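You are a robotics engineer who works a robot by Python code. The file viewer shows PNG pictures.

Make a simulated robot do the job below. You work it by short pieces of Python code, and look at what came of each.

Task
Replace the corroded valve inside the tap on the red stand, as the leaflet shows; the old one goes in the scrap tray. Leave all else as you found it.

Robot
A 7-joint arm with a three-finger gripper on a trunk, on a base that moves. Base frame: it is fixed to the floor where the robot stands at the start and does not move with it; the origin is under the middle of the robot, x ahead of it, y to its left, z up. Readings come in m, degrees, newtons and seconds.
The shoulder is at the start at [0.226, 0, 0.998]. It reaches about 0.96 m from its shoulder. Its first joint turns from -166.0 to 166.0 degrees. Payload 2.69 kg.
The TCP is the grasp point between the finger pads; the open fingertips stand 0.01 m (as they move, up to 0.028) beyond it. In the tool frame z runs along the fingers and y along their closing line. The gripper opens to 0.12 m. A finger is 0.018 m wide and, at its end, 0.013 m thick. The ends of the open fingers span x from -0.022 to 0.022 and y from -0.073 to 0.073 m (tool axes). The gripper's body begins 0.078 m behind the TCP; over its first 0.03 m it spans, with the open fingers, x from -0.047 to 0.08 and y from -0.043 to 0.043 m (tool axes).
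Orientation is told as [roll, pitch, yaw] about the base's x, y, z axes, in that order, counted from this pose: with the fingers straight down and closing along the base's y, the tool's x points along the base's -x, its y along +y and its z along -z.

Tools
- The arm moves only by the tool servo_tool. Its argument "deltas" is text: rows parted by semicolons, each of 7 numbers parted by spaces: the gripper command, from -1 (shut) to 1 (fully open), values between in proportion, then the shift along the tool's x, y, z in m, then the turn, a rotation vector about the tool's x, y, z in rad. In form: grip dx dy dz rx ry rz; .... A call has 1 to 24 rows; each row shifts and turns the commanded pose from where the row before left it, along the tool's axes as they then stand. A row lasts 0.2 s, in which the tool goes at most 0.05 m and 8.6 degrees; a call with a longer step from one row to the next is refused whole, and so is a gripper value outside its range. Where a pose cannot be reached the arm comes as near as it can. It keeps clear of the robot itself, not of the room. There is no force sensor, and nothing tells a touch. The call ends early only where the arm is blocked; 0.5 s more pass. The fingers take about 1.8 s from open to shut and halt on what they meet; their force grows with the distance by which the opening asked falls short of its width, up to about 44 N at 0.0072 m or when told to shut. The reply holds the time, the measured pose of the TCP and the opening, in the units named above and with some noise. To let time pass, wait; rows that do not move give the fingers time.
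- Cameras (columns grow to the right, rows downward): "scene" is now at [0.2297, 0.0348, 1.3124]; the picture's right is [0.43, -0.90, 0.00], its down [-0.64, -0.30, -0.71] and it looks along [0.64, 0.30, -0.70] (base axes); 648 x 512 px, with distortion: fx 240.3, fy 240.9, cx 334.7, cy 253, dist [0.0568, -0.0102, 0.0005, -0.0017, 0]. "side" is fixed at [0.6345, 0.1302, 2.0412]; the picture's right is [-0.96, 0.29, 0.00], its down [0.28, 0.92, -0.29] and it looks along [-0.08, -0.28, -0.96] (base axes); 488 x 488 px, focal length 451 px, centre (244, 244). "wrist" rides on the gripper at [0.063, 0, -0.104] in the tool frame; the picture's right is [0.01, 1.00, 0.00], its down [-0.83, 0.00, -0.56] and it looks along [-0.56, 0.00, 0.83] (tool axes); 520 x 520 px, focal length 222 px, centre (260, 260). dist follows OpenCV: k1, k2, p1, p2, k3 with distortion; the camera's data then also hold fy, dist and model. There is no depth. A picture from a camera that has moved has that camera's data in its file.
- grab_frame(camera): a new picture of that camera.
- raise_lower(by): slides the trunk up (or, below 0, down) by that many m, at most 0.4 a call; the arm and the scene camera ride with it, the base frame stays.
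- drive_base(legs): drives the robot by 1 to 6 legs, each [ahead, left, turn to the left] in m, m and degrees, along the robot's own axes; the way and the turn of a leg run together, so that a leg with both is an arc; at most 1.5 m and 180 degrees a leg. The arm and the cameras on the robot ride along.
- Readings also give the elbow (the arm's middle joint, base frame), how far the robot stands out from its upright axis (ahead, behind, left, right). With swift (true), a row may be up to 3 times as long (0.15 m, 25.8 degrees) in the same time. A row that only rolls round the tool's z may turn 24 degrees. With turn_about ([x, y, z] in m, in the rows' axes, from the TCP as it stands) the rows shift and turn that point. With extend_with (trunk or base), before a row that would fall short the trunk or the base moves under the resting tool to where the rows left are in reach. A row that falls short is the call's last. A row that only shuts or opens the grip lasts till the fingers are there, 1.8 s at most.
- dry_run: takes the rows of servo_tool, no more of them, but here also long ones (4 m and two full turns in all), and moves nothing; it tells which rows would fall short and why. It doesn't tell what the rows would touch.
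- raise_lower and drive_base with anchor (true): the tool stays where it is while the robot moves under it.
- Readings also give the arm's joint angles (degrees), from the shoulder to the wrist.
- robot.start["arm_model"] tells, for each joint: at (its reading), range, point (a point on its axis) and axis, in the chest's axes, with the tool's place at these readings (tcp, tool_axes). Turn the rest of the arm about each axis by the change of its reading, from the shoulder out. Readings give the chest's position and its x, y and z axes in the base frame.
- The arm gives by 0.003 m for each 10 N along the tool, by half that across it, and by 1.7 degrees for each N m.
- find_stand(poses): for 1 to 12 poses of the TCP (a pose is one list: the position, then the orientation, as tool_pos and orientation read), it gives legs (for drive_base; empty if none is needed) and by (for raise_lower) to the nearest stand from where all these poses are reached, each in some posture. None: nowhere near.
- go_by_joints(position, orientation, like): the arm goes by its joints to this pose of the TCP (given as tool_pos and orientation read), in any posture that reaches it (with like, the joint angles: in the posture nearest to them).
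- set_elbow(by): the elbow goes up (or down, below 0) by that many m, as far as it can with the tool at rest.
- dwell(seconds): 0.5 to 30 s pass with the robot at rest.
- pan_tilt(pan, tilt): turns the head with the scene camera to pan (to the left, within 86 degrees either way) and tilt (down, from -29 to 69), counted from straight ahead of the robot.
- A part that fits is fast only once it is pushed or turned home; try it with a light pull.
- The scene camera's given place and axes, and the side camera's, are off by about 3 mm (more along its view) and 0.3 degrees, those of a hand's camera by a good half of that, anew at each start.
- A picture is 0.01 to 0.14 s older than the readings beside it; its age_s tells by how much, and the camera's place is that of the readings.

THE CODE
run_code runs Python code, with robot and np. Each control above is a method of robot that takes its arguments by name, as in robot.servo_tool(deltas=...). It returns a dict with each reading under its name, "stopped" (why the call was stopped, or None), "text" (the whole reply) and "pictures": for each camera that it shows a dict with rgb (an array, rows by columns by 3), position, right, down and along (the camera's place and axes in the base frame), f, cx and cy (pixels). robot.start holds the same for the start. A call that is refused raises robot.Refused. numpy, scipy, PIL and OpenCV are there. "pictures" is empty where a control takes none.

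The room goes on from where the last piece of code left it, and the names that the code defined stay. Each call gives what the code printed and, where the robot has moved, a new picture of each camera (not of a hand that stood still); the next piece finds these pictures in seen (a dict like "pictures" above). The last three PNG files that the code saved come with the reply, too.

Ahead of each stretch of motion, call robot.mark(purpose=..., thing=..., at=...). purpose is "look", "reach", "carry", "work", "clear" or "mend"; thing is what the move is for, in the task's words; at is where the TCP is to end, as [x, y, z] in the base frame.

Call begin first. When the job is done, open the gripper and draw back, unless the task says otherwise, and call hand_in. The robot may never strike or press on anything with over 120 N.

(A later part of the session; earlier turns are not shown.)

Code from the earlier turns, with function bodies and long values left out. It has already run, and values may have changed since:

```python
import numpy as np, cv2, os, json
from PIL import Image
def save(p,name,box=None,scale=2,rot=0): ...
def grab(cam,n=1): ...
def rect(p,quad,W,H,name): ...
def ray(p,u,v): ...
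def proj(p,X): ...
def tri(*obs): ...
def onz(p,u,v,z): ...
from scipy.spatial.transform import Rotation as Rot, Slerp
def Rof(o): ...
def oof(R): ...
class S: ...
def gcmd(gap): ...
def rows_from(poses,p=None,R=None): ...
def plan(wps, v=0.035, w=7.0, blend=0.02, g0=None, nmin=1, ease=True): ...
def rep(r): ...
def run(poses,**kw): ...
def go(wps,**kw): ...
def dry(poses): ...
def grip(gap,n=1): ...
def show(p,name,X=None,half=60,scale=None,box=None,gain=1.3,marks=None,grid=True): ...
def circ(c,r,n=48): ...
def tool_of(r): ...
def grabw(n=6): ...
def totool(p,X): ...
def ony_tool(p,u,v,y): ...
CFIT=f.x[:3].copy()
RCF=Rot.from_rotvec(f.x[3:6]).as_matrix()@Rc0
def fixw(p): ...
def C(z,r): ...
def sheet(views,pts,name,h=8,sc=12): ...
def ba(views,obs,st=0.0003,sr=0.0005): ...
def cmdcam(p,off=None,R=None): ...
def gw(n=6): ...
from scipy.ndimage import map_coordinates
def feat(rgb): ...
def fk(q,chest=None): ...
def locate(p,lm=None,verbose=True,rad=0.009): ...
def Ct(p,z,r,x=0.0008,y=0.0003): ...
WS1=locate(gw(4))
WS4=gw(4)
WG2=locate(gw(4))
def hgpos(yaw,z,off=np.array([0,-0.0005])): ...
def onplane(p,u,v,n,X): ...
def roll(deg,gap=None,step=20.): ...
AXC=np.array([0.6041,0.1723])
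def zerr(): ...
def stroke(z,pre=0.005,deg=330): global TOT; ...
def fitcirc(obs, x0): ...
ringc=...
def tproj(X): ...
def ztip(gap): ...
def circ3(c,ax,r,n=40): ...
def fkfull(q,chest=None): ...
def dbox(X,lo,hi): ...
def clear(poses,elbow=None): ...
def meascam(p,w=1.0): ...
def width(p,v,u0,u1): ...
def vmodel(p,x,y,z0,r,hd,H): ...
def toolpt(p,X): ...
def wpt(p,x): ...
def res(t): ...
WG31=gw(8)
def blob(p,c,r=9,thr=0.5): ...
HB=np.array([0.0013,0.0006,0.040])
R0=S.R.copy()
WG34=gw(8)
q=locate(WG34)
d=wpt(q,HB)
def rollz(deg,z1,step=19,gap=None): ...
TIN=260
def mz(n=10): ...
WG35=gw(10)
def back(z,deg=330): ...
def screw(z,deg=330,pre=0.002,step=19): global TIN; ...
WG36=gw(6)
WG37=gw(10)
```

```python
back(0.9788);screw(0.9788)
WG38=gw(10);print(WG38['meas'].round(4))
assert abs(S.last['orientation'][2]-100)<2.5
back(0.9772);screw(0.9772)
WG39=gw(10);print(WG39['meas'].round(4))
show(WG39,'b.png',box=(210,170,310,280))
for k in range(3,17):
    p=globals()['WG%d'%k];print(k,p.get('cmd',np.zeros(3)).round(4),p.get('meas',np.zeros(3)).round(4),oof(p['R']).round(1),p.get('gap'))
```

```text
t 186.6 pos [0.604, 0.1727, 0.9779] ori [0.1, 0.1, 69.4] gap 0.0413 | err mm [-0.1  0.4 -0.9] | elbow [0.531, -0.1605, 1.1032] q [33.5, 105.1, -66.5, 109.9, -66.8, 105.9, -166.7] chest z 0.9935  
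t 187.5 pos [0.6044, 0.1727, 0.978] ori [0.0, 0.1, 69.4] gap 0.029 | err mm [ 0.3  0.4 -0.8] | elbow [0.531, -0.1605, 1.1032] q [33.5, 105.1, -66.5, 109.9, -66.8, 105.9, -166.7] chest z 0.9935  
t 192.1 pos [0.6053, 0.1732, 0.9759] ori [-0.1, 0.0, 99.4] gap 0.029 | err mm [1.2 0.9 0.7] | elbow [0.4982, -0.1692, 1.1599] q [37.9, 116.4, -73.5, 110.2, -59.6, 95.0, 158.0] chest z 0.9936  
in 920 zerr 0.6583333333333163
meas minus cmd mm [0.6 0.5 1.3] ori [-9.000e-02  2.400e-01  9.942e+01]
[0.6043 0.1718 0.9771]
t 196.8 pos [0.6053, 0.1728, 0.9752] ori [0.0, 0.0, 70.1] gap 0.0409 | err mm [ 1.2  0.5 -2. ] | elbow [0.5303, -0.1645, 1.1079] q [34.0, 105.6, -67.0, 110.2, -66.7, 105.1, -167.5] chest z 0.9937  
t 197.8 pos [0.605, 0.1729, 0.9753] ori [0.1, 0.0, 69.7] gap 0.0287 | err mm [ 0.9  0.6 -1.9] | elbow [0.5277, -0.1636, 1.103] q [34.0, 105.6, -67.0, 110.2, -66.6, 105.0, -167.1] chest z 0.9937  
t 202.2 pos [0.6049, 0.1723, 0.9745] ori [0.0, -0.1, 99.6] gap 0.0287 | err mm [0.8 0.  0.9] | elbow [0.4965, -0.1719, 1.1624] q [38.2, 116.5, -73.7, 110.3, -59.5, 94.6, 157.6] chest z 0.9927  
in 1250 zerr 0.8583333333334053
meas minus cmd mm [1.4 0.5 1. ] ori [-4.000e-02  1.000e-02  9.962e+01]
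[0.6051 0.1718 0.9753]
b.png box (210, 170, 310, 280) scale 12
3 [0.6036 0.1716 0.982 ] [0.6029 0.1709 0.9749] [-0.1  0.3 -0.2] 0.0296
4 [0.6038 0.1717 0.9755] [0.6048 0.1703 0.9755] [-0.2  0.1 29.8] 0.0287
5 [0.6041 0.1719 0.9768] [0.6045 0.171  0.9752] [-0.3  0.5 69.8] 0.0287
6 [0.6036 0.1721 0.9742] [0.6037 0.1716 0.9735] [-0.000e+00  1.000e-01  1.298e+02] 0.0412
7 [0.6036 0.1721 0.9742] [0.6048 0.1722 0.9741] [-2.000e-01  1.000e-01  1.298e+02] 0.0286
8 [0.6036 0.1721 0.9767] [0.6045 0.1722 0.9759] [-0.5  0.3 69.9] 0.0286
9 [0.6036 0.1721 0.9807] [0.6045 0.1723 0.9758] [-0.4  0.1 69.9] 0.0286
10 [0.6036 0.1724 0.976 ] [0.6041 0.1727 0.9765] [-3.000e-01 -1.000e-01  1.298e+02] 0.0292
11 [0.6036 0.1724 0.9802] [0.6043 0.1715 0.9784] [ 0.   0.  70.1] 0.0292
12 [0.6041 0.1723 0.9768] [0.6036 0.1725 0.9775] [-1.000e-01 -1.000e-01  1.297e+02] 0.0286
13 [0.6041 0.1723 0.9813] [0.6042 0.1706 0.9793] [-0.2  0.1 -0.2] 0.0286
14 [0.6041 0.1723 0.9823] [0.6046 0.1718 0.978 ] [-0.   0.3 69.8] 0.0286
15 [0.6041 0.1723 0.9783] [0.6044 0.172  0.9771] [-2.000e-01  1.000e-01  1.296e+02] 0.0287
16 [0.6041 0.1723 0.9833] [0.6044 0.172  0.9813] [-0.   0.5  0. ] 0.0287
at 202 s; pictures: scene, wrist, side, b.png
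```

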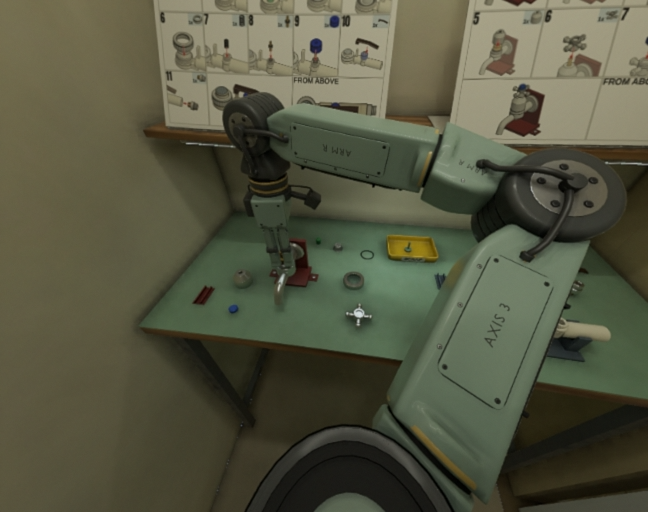

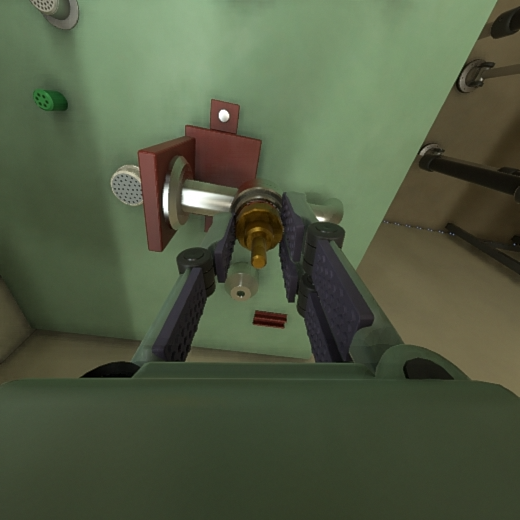

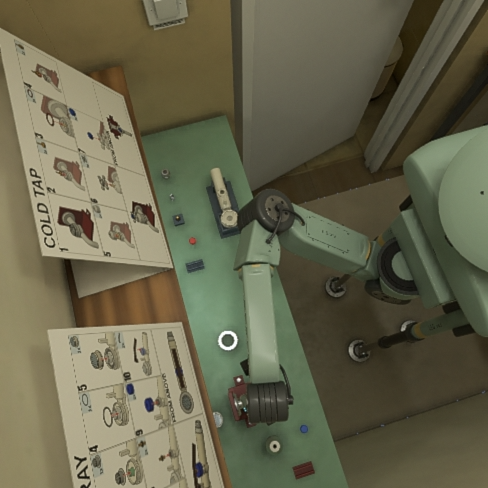

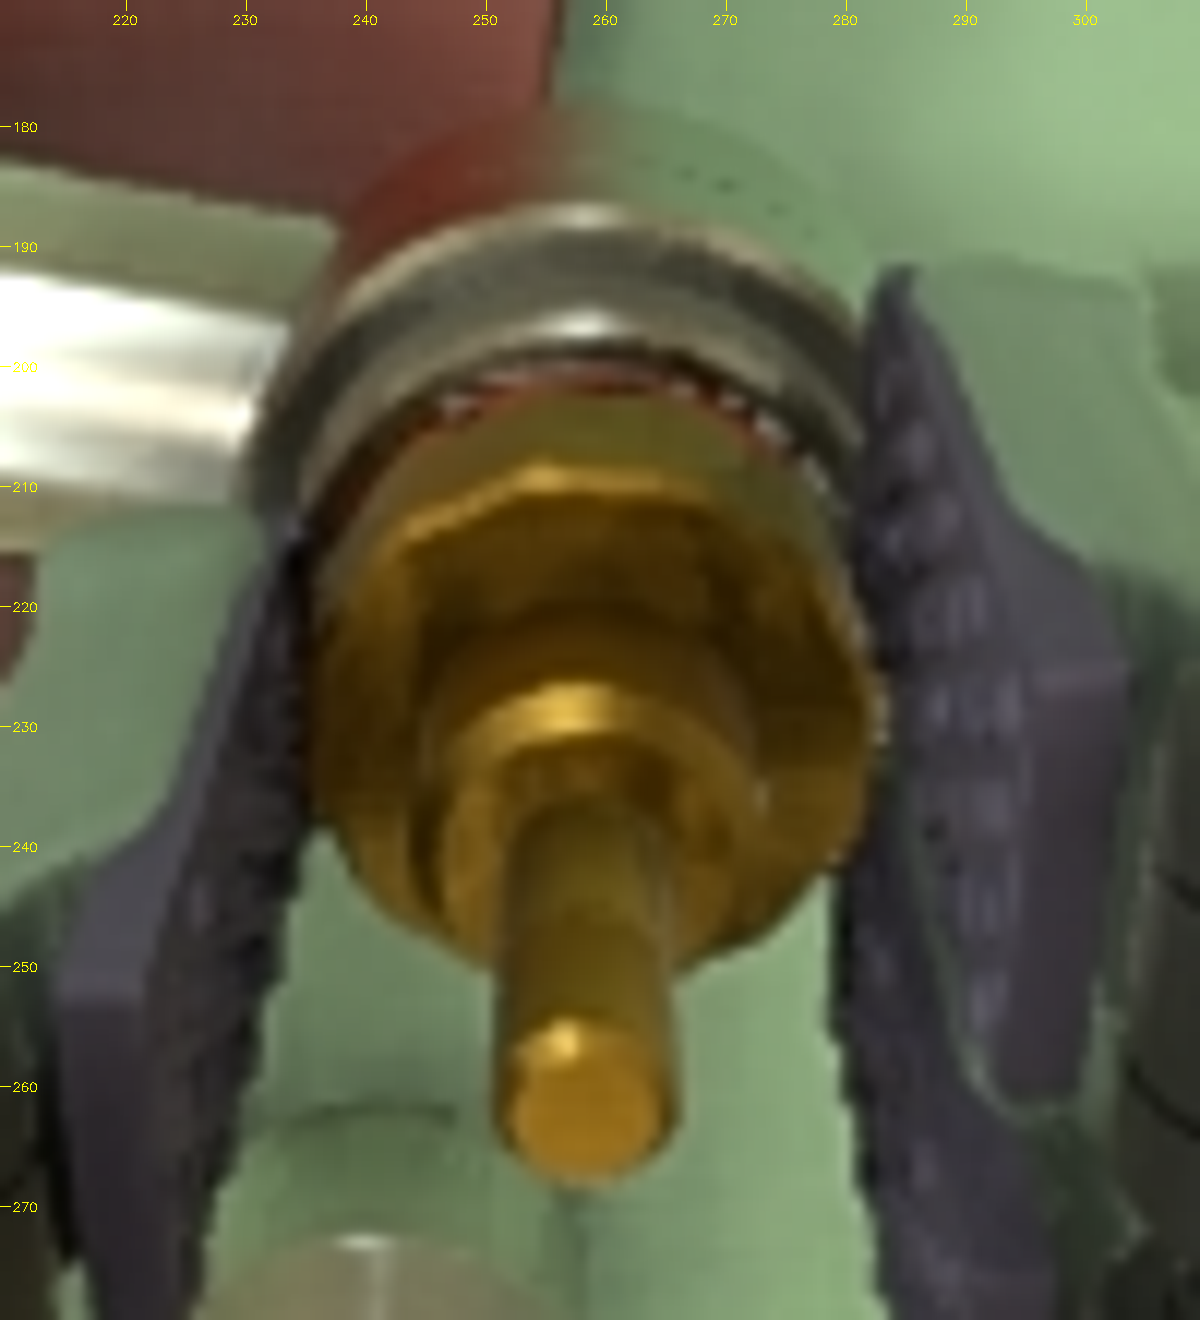

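```python
back(0.9757);screw(0.9757,deg=180,pre=0.0015)
def lag():
    return np.degrees(Rot.from_matrix(Rof(S.last['orientation'])@S.R.T).as_rotvec()[2])
print('lag',lag())
WG40=gw(10);print(WG40['meas'].round(4),np.degrees(Rot.from_matrix(WG40['R']@S.R.T).as_rotvec()).round(2))
show(WG40,'b.png',box=(210,170,310,280))
```

```text
t 206.9 pos [0.6052, 0.1718, 0.9748] ori [0.1, -0.1, 69.8] gap 0.0411 | err mm [ 1.1 -0.5 -0.9] | elbow [0.5268, -0.1657, 1.104] q [34.2, 106.1, -67.2, 110.1, -66.2, 104.7, -167.6] chest z 0.9908  
t 207.9 pos [0.605, 0.1725, 0.9744] ori [0.1, -0.1, 69.7] gap 0.0291 | err mm [ 0.9  0.2 -1.3] | elbow [0.5267, -0.1665, 1.1053] q [34.2, 105.9, -67.2, 110.2, -66.3, 104.6, -167.4] chest z 0.9908  
t 210.7 pos [0.6054, 0.173, 0.9722] ori [0.0, -0.1, -110.2] gap 0.0291 | err mm [ 1.3  0.7 -1.2] | elbow [0.5102, -0.1696, 1.1377] q [36.6, 112.2, -71.4, 110.5, -62.4, 98.4, 9.9] chest z 0.9931  
in 1430 zerr -1.1500000000000954
lag -0.1999999492303778
meas minus cmd mm [ 0.5  1.  -0.8] ori [ 5.0000e-02  0.0000e+00 -1.1033e+02]
[0.6042 0.1723 0.9732] [-0.02 -0.05 -0.33]
b.png box (210, 170, 310, 280) scale 12
at 211 s; pictures: scene, wrist, side, b.png
```

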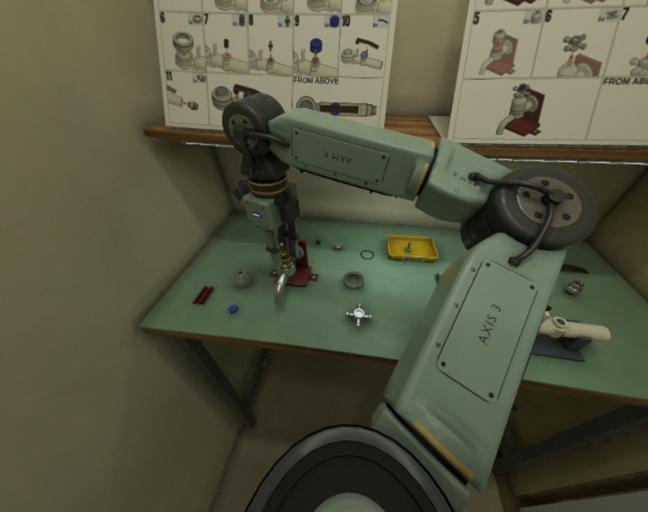

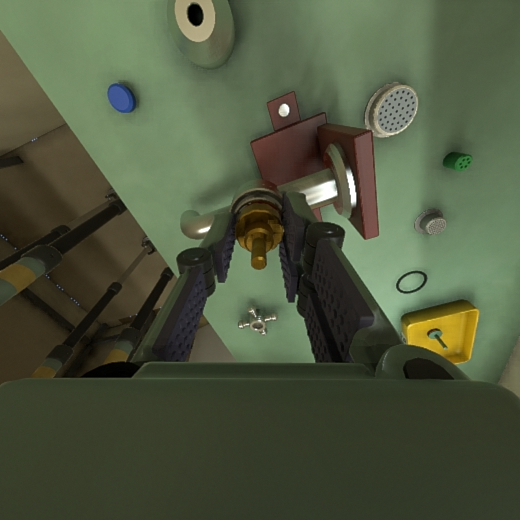

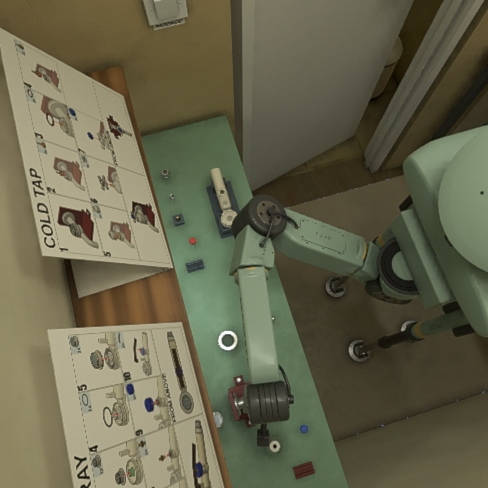

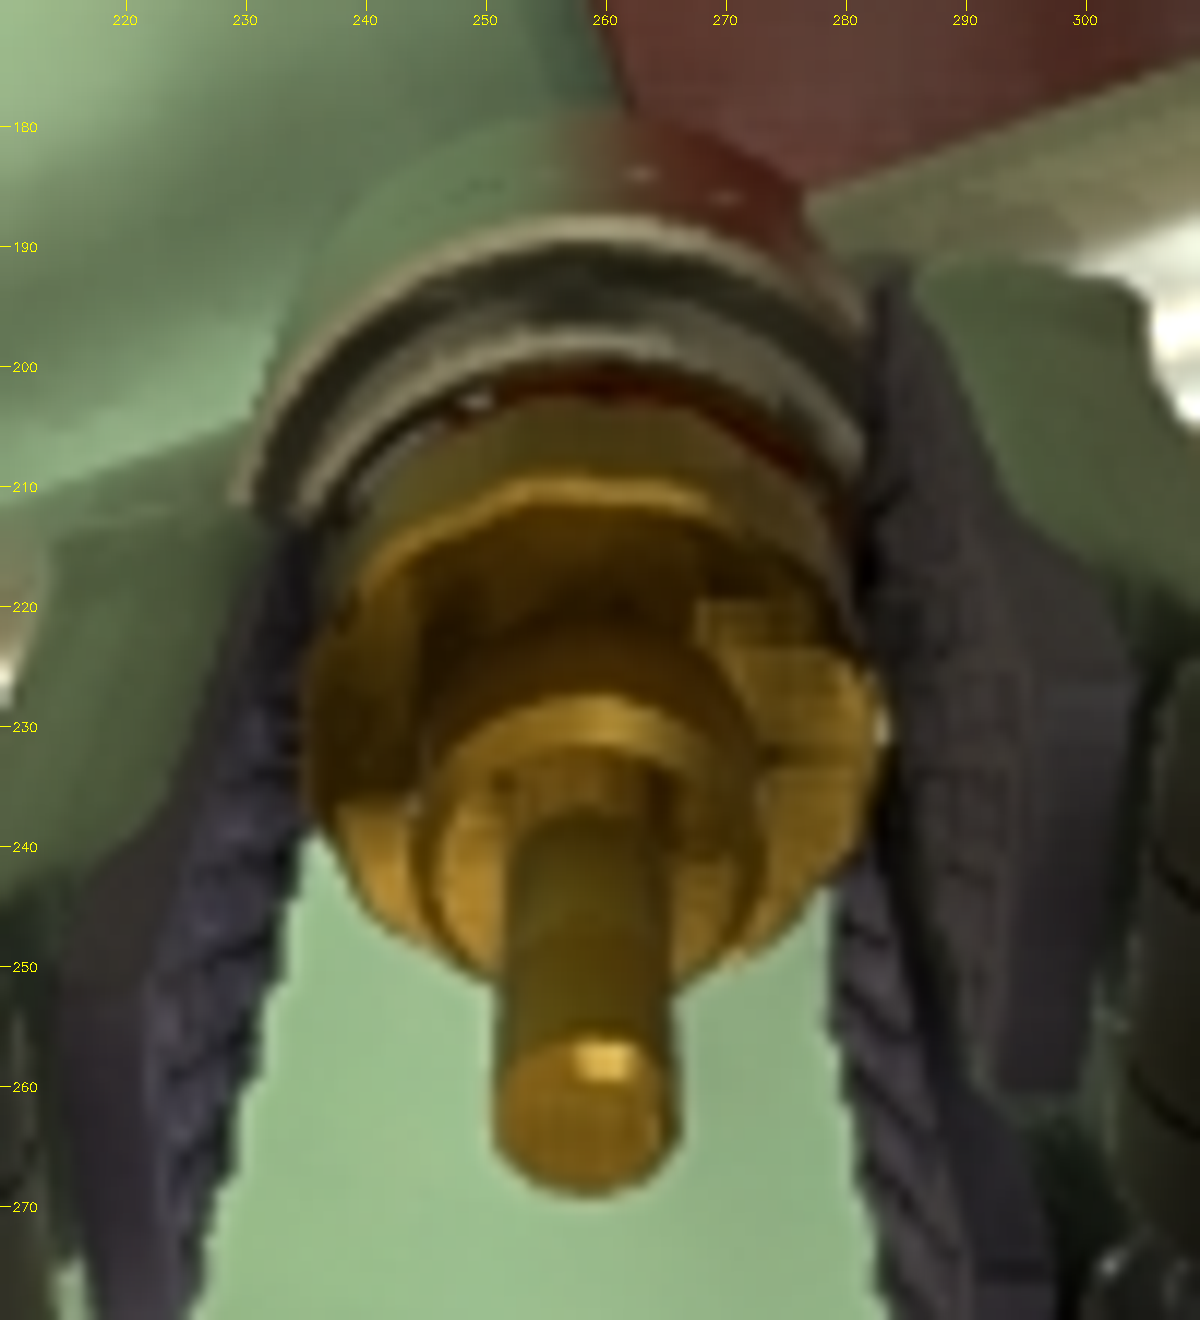

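```python
def turn(deg,z=None):
    global TIN
    n=max(2,int(np.ceil(abs(deg)/13)));q=np.r_[AXC,S.p[2] if z is None else z]
    run([(q,Rot.from_euler('z',-deg*(i+1)/n,degrees=True).as_matrix()@S.R,S.g) for i in range(n)]);TIN+=deg
    w=gw(6);L=np.degrees(Rot.from_matrix(w['R']@S.R.T).as_rotvec()[2]);print(TIN,'lag',round(L,2),w['meas'].round(4));return w,L
pics=[]
for d in (50,50,50):
    w,L=turn(d,0.9735);pics.append(w)
    if L>0.3 or S.last['finger_gap']>0.0298: break
show(pics[-1],'b.png',box=(210,170,310,280))
```

```text
t 211.8 pos [0.6055, 0.1726, 0.973] ori [-0.1, -0.1, -159.8] gap 0.0291 | err mm [ 1.4  0.3 -0.5] | elbow [0.5082, -0.1699, 1.1468] q [37.2, 113.6, -72.3, 110.6, -61.5, 96.8, 58.7] chest z 0.9935  
meas minus cmd mm [ 1.   1.5 -1.1] ori [-1.6000e-01  1.0000e-02 -1.5992e+02]
1480 lag 0.08 [0.6047 0.1728 0.973 ]
t 213.0 pos [0.6055, 0.1725, 0.9731] ori [0.0, -0.1, 150.3] gap 0.0291 | err mm [ 1.4  0.2 -0.4] | elbow [0.5043, -0.1715, 1.1466] q [37.3, 113.5, -72.4, 110.7, -61.6, 96.7, 108.5] chest z 0.9934  
meas minus cmd mm [ 1.4  1.4 -1.5] ori [-2.4000e-01 -1.0000e-01  1.5026e+02]
1530 lag 0.26 [0.6051 0.1727 0.9726]
t 214.2 pos [0.6045, 0.1714, 0.9703] ori [0.1, 0.2, 100.1] gap 0.0291 | err mm [ 0.4 -0.9 -3.2] | elbow [0.4987, -0.1713, 1.1582] q [37.8, 115.5, -73.4, 110.5, -60.2, 95.3, 157.7] chest z 0.9924  
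meas minus cmd mm [ 0.2 -1.  -1.3] ori [  0.13   0.2  100.16]
1580 lag 0.16 [0.6039 0.1703 0.9728]
b.png box (210, 170, 310, 280) scale 12
at 214 s; pictures: scene, wrist, side, b.png
```

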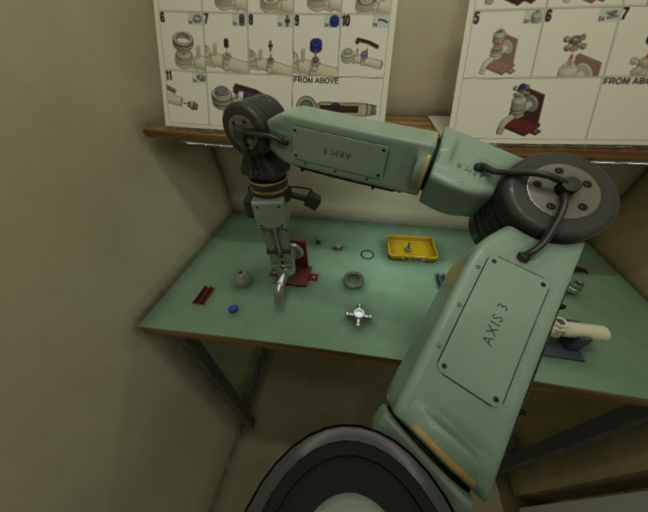

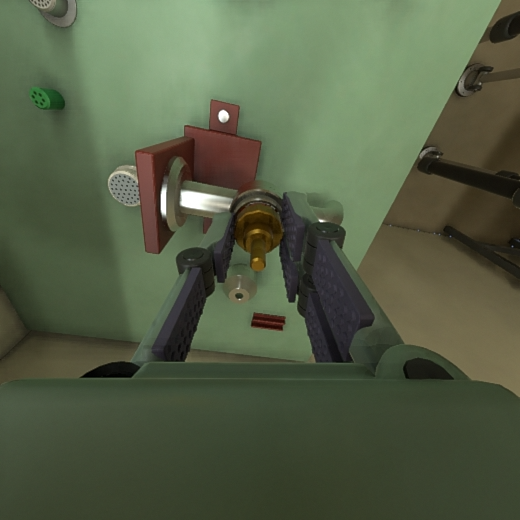

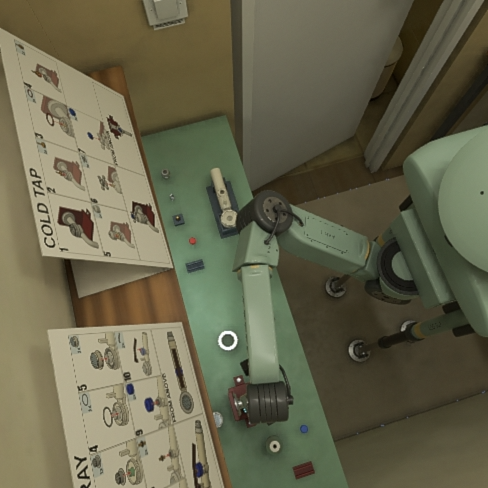

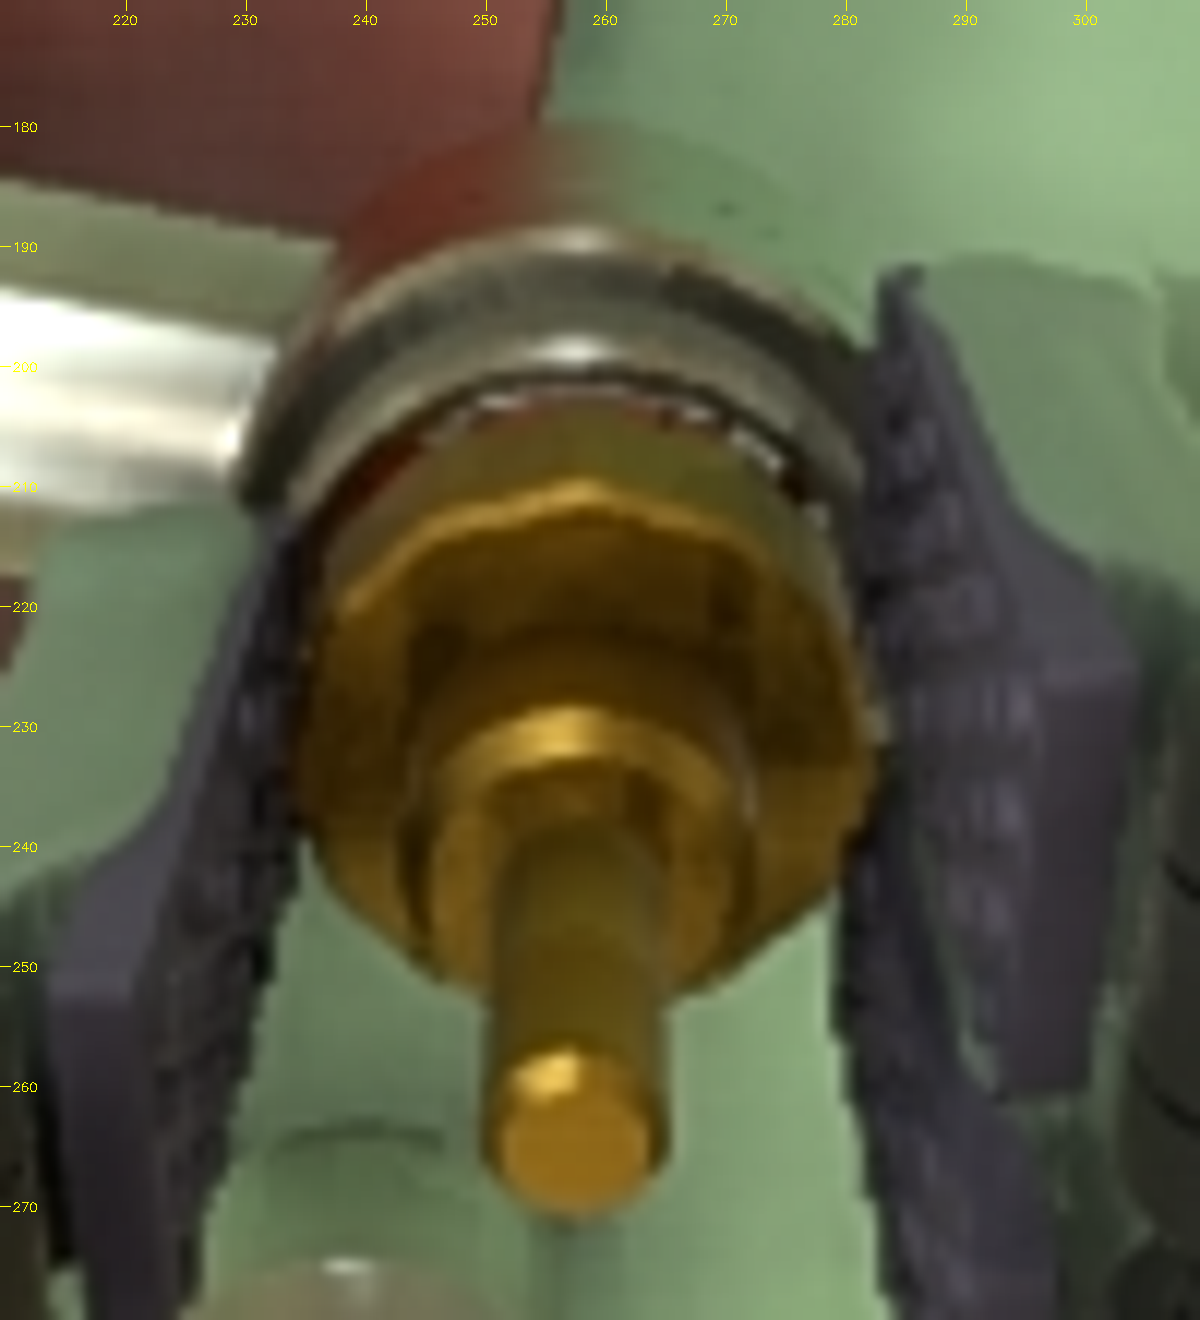

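```python
def unwarp(p,z,half=0.022,n=440,c=None):
    # top view in world axes of the plane z, centred on the tap axis (as seen)
    c=np.array([0.6027,0.171]) if c is None else c
    g=np.linspace(-half,half,n);X,Y=np.meshgrid(-g,-g,indexing='ij')
    uv=proj(p,np.stack([X.ravel()+c[0],Y.ravel()+c[1],np.full(n*n,z)],1))
    return cv2.remap(np.clip(p['rgb']*1.6,0,255).astype(np.uint8),uv[:,0].reshape(n,n).astype(np.float32),uv[:,1].reshape(n,n).astype(np.float32),cv2.INTER_CUBIC)
ims=[]
for p in [WG2,WG39,WG40]+pics:
    im=Image.fromarray(np.clip(p['rgb']*1.7,0,255).astype(np.uint8)).crop((228,185,290,275)).resize((62*8,90*8),Image.BICUBIC);ims.append(np.array(im))
Image.fromarray(np.vstack([np.hstack(ims[:3]),np.hstack(ims[3:])])).save('a.png')
```

```text
at 214 s; pictures: a.png
```

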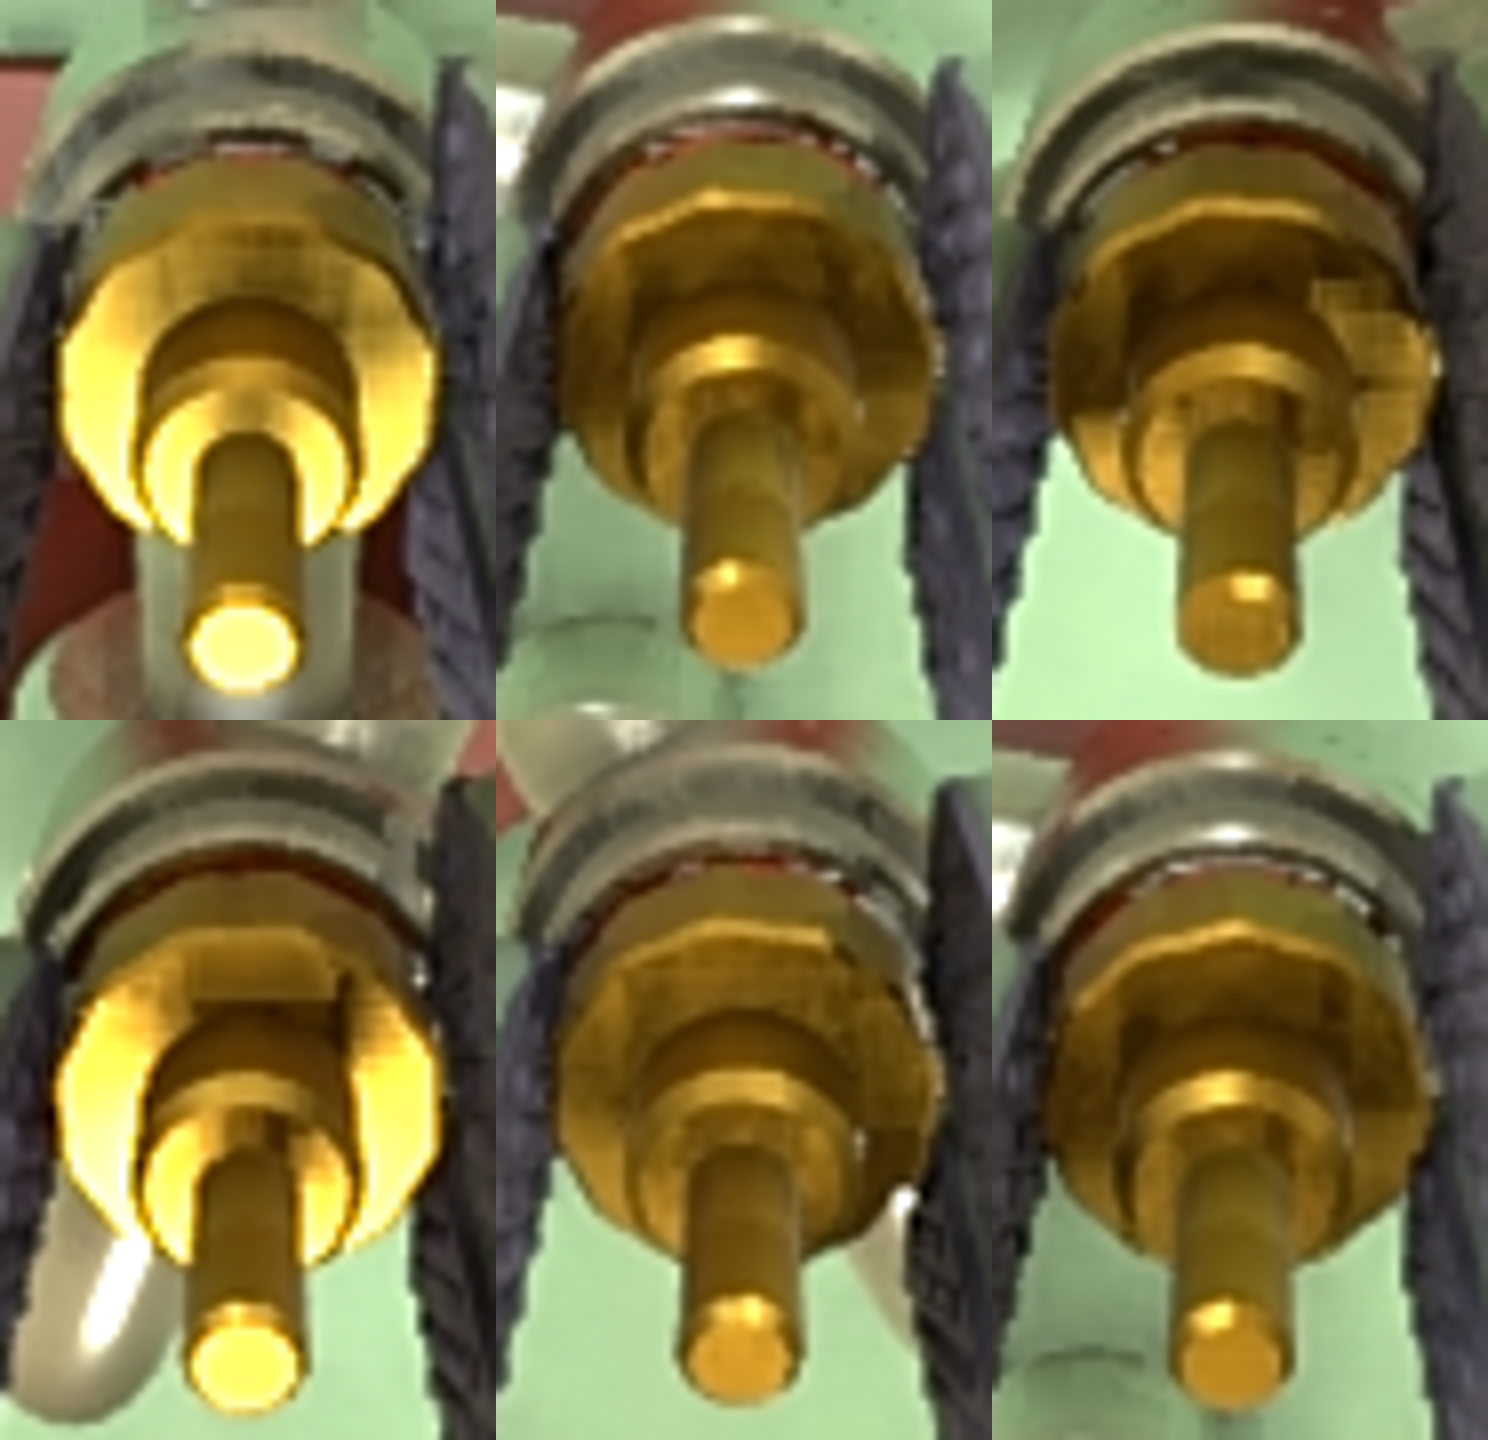

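```python
from scipy.ndimage import gaussian_filter
def nutfit(p,th0s=np.arange(0,30,3.)):
    im=p['rgb'].astype(float);F=gaussian_filter(im[...,0]-im[...,2]*0.8,0.5);L=np.log(gaussian_filter(im.sum(2),0.5)+30);Gr=gaussian_filter((im[...,0]-im[...,1])/(im.sum(2)+30),0.5)
    def pts(t,dr):
        x,y,z,th,ra=t;a=np.radians(np.linspace(-50,50,120));aa=(a-np.radians(th)+np.pi/12)%(np.pi/6)-np.pi/12
        r=(ra+dr)/np.cos(aa)
        X=np.stack([x+r*np.cos(a),y-r*np.sin(a),np.full(len(a),z)],1)   # a: CCW from above, from tool +x
        k=(X-CFIT)@RCF.T;return 260+221.9*k[:,:2]/k[:,2:]
    def sc(t):
        a=pts(t,-0.0005);b=pts(t,0.0005)
        f=lambda I,u: map_coordinates(I,[u[:,1],u[:,0]],order=3,prefilter=False)
        return (f(Gr,a)-f(Gr,b)).mean()
    out=[]
    for th in np.arange(0,30,1.):
        best=max((sc([x,y,0.02,th,0.0145]),x,y) for x in np.arange(-0.002,0.0031,0.0002) for y in (0,0.0003,0.0006))
        out.append((best[0],th,best[1],best[2]))
    return np.array(out)
for nm,p in [('WG2',WG2),('WG31',WG31),('WG39',WG39),('WG40',WG40),('1480',pics[0]),('1530',pics[1]),('1580',pics[2])]:
    o=nutfit(p);ph=np.degrees(np.angle((o[:,0]*np.exp(1j*np.radians(o[:,1]*12))).sum()))/12%30;b=o[o[:,0].argmax()]
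    yaw=oof(p['R'])[2];print(nm,'yaw',round(yaw,1),'in hand',round(ph,1),b.round(4),'world mod30',round((ph+yaw)%30,1))
```

```text
WG2 yaw -0.0 in hand 28.8 [ 3.03e-02  2.90e+01 -8.00e-04  3.00e-04] world mod30 28.8
WG31 yaw -0.2 in hand 24.9 [5.34e-02 2.50e+01 4.00e-04 0.00e+00] world mod30 24.7
WG39 yaw 99.6 in hand 27.9 [ 4.24e-02  2.90e+01 -8.00e-04  6.00e-04] world mod30 7.5
WG40 yaw -110.3 in hand 28.3 [ 4.17e-02  2.80e+01 -1.40e-03  6.00e-04] world mod30 8.0
1480 yaw -159.9 in hand 4.1 [1.81e-02 7.00e+00 2.00e-04 6.00e-04] world mod30 24.2
1530 yaw 150.3 in hand 24.1 [ 2.83e-02  2.70e+01 -1.40e-03  6.00e-04] world mod30 24.3
1580 yaw 100.2 in hand 15.1 [ 4.32e-02  1.60e+01 -1.80e-03  6.00e-04] world mod30 25.2
at 214 s; pictures: none, as the robot has not moved
```

```python
robot.mark(purpose="clear", thing="headgear", at=[0.604,0.172,1.03])
q=np.r_[AXC,0.9755];R=S.R.copy()
run([(np.r_[AXC,0.9735],R,gcmd(0.034)),(q,R,gcmd(0.043))]+[(q,R_,gcmd(0.046)) for _,R_,_ in roll(170,step=21)])
print(oof(S.R))
robot.mark(purpose="reach", thing="shroud", at=[0.605,0.287,0.887])
SH=np.array([0.605,0.287,0.8875])
P=plan([(np.array([0.604,0.176,1.03]),[0,0,-68],0.05),(np.array([0.605,0.27,1.01]),[0,0,-25],0.054),(SH+[0,0,0.055],[0,0,0],0.054),(SH+[0,0,0.018],None,0.052)],v=0.028,w=7.5,blend=0.02)
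P+=[(SH+[0,0,dz],P[-1][1],P[-1][2]) for dz in (0.011,0.006,0.002,0.0)]
for p,R,g in P: print(p.round(4),oof(R).round(0))
run(P)
WS10=gw(8)
show(WS10,'a.png',box=(200,170,320,290))
show(WS4,'b.png',box=(200,170,320,290))
```

```text
t 217.4 pos [0.6035, 0.1734, 0.9726] ori [0.0, 0.0, -90.0] gap 0.0456 | err mm [-0.6  1.1 -2.9] | elbow [0.5235, -0.1639, 1.1114] q [34.5, 107.1, -68.2, 110.4, -65.7, 103.5, -8.0] chest z 0.9927  
[  0.   0. -90.]
[0.6041 0.1727 0.9816] [  0.   0. -88.]
[0.6041 0.1736 0.9947] [  0.   0. -82.]
[0.604  0.1748 1.0121] [  0.   0. -75.]
[0.604  0.1785 1.0259] [  0.   0. -68.]
[0.6042 0.191  1.0268] [  0.   0. -61.]
[0.6043 0.2063 1.0235] [  0.   0. -54.]
[0.6045 0.2217 1.0203] [  0.   0. -47.]
[0.6047 0.2371 1.017 ] [  0.   0. -40.]
[0.6048 0.2525 1.0137] [  0.   0. -33.]
[0.605  0.2665 1.0084] [  0.   0. -26.]
[0.605  0.2741 0.9936] [  0.   0. -19.]
[0.605  0.2789 0.9746] [  0.   0. -12.]
[0.605  0.2837 0.9556] [ 0.  0. -5.]
[0.605  0.2867 0.934 ] [0. 0. 0.]
[0.605  0.287  0.9147] [0. 0. 0.]
[0.605  0.287  0.9055] [0. 0. 0.]
[0.605  0.287  0.8985] [0. 0. 0.]
[0.605  0.287  0.8935] [0. 0. 0.]
[0.605  0.287  0.8895] [0. 0. 0.]
[0.605  0.287  0.8875] [0. 0. 0.]
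t 221.7 pos [0.606, 0.2873, 0.8853] ori [-0.1, 0.1, -0.1] gap 0.0524 | err mm [ 1.   0.3 -2.2] | elbow [0.5746, -0.0668, 1.0712] q [16.8, 101.3, -79.8, 105.1, -76.1, 96.8, -89.7] chest z 0.9929  
meas minus cmd mm [ 0.7  1.2 -2.7] ori [-0.1   0.28 -0.3 ]
a.png box (200, 170, 320, 290) scale 10
b.png box (200, 170, 320, 290) scale 10
at 222 s; pictures: scene, wrist, side, a.png, b.png
```

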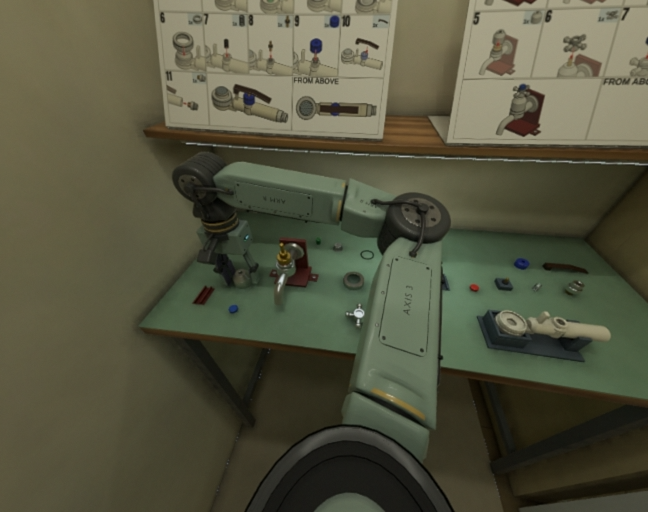

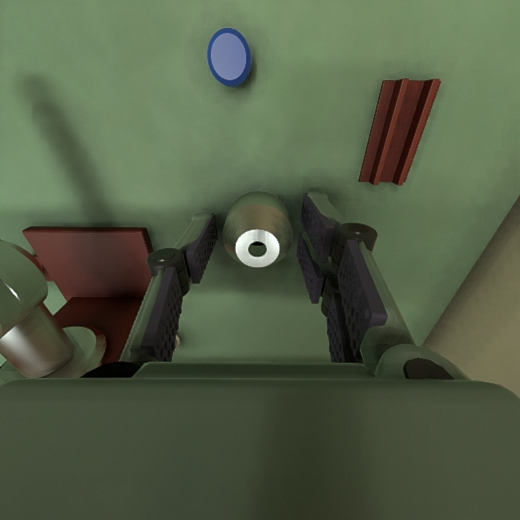

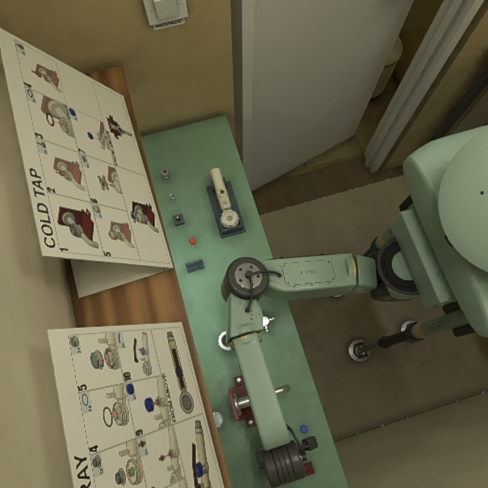

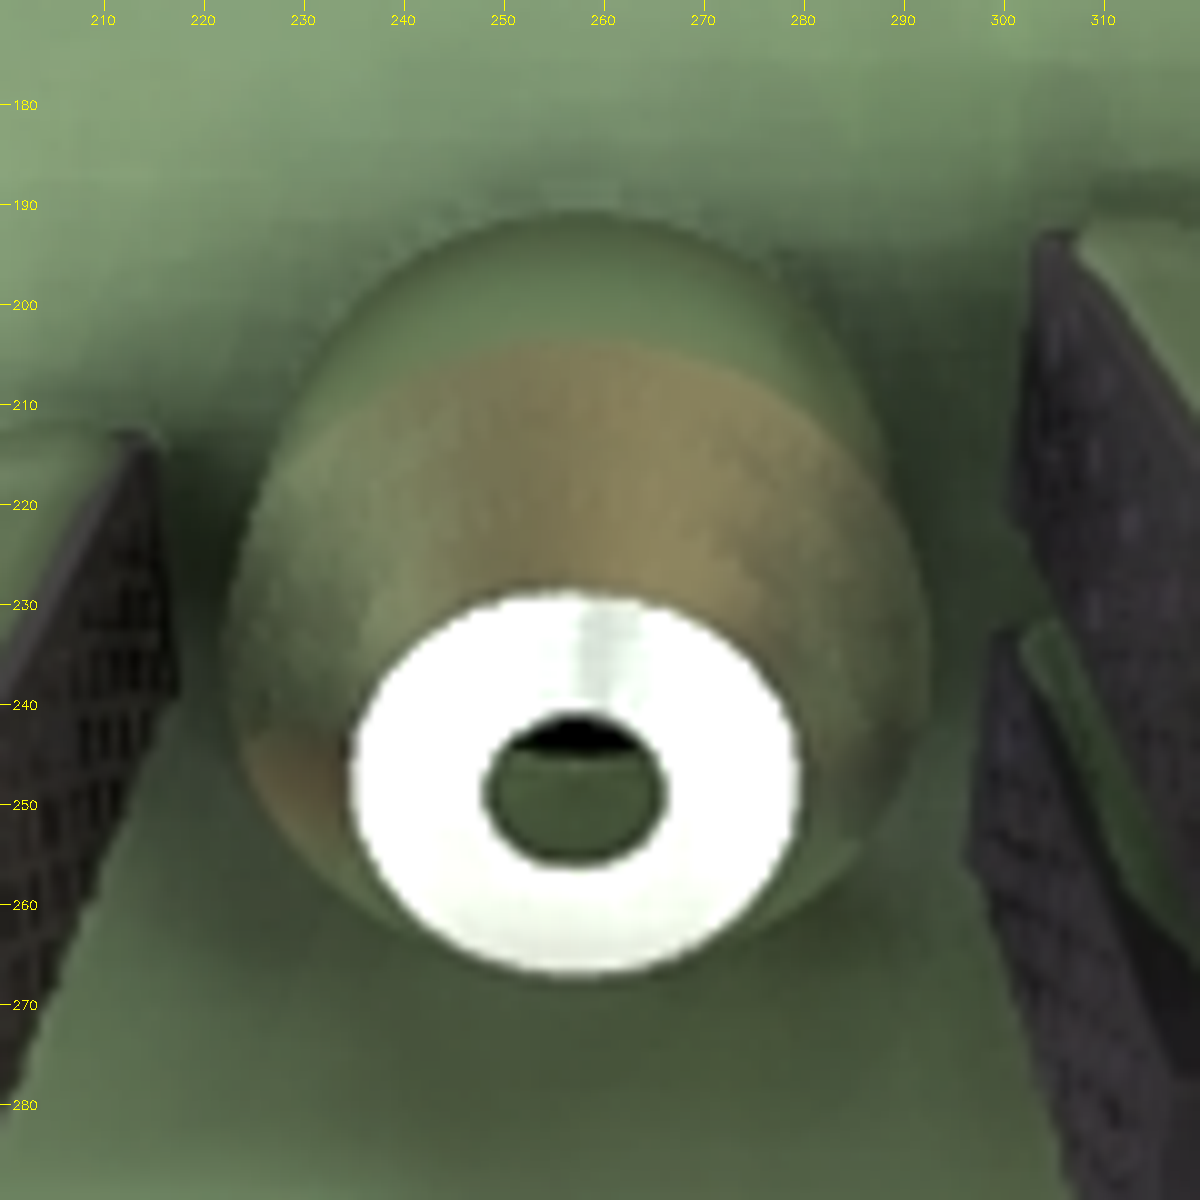

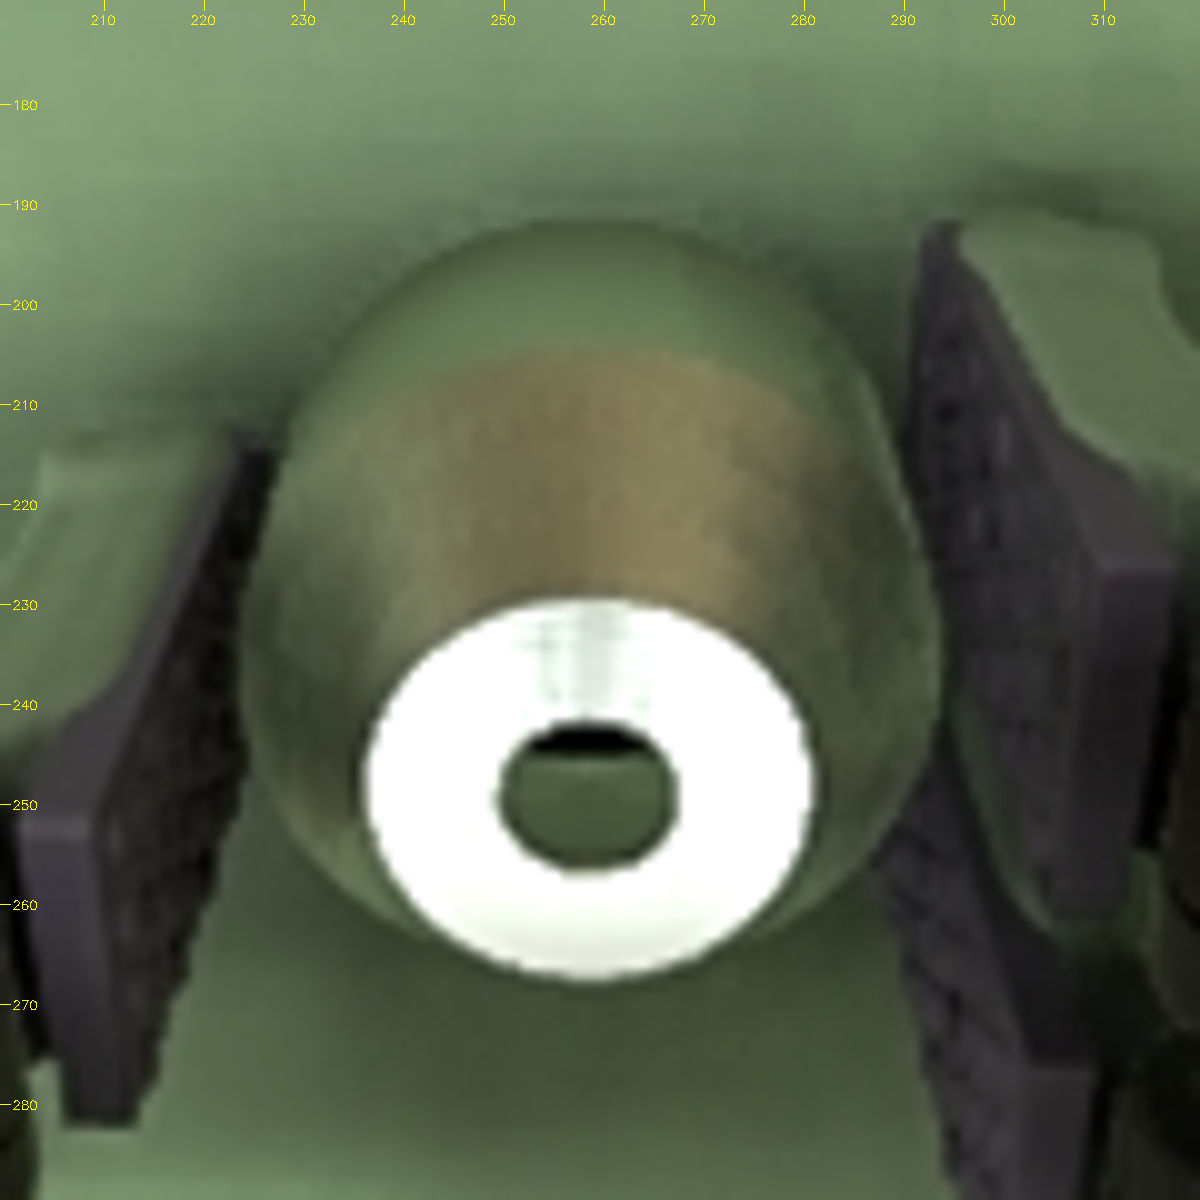

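```python
q0=S.p+[-0.0003,-0.0006,0];R0=S.R.copy()
run([(q0,R0,gcmd(0.046)),(q0,R0,gcmd(0.031)),(q0,R0,gcmd(0.031))])
assert 0.039<S.last['finger_gap']<0.042
robot.mark(purpose="carry", thing="shroud (over the headgear)", at=[0.604,0.171,0.970])
SG=np.array([0.6036,0.1718,0.970])
P=plan([(S.p+[0,0,0.10],None,None),(np.array([0.604,0.245,1.048]),None,None),(SG+[0,0,0.08],None,None),(SG+[0,0,0.045],None,None)],v=0.028,blend=0.02)
P+=[(SG+[0,0,dz],P[-1][1],P[-1][2]) for dz in (0.038,0.032,0.027,0.024)]
for p,R,g in P: print(p.round(4))
run(P)
WS11=gw(8);q=locate(WS11)
show(q,'a.png',box=(200,170,320,290),marks=[[0.6027,0.171,0.9906]])
show(WS1,'b.png',box=(200,170,320,290),marks=[[0.6027,0.171,0.9906]])
```

```text
t 223.1 pos [0.6056, 0.2884, 0.886] ori [-0.1, 0.1, -0.1] gap 0.0406 | err mm [ 0.9  2.  -1.5] | elbow [0.5744, -0.0671, 1.0685] q [16.9, 101.3, -79.7, 105.2, -76.1, 96.8, -89.7] chest z 0.9929  
[0.6047 0.2864 0.8963]
[0.6047 0.2864 0.9152]
[0.6047 0.2864 0.9403]
[0.6047 0.2864 0.9654]
[0.6046 0.2826 0.9894]
[0.6044 0.2705 1.0108]
[0.6042 0.2563 1.0315]
[0.604  0.2386 1.0459]
[0.6038 0.2147 1.0488]
[0.6037 0.1896 1.0495]
[0.6036 0.1733 1.0411]
[0.6036 0.1718 1.0238]
[0.6036 0.1718 1.015 ]
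[0.6036 0.1718 1.008 ]
[0.6036 0.1718 1.002 ]
[0.6036 0.1718 0.997 ]
[0.6036 0.1718 0.994 ]
t 226.8 pos [0.605, 0.1729, 0.9916] ori [-0.1, 0.1, -0.1] gap 0.0406 | err mm [ 1.4  1.1 -2.4] | elbow [0.5236, -0.1621, 1.1179] q [34.2, 108.2, -66.6, 108.7, -64.3, 105.1, -98.0] chest z 0.9932  
meas minus cmd mm [-0.4  0.4 -1.1] ori [-0.15  0.23 -0.3 ]
['baseN+', 'baseN-', 'tabN-', 'rackN-', 'rackN+', 'rackF-', 'oring', 'pl-'] shift mm [-0.04  0.38 -1.38] rot [0.04 0.01 0.03] rms px 0.4 TCP [0.6032 0.1712 0.9932]
a.png box (200, 170, 320, 290) scale 10
b.png box (200, 170, 320, 290) scale 10
at 227 s; pictures: scene, wrist, side, a.png, b.png
```

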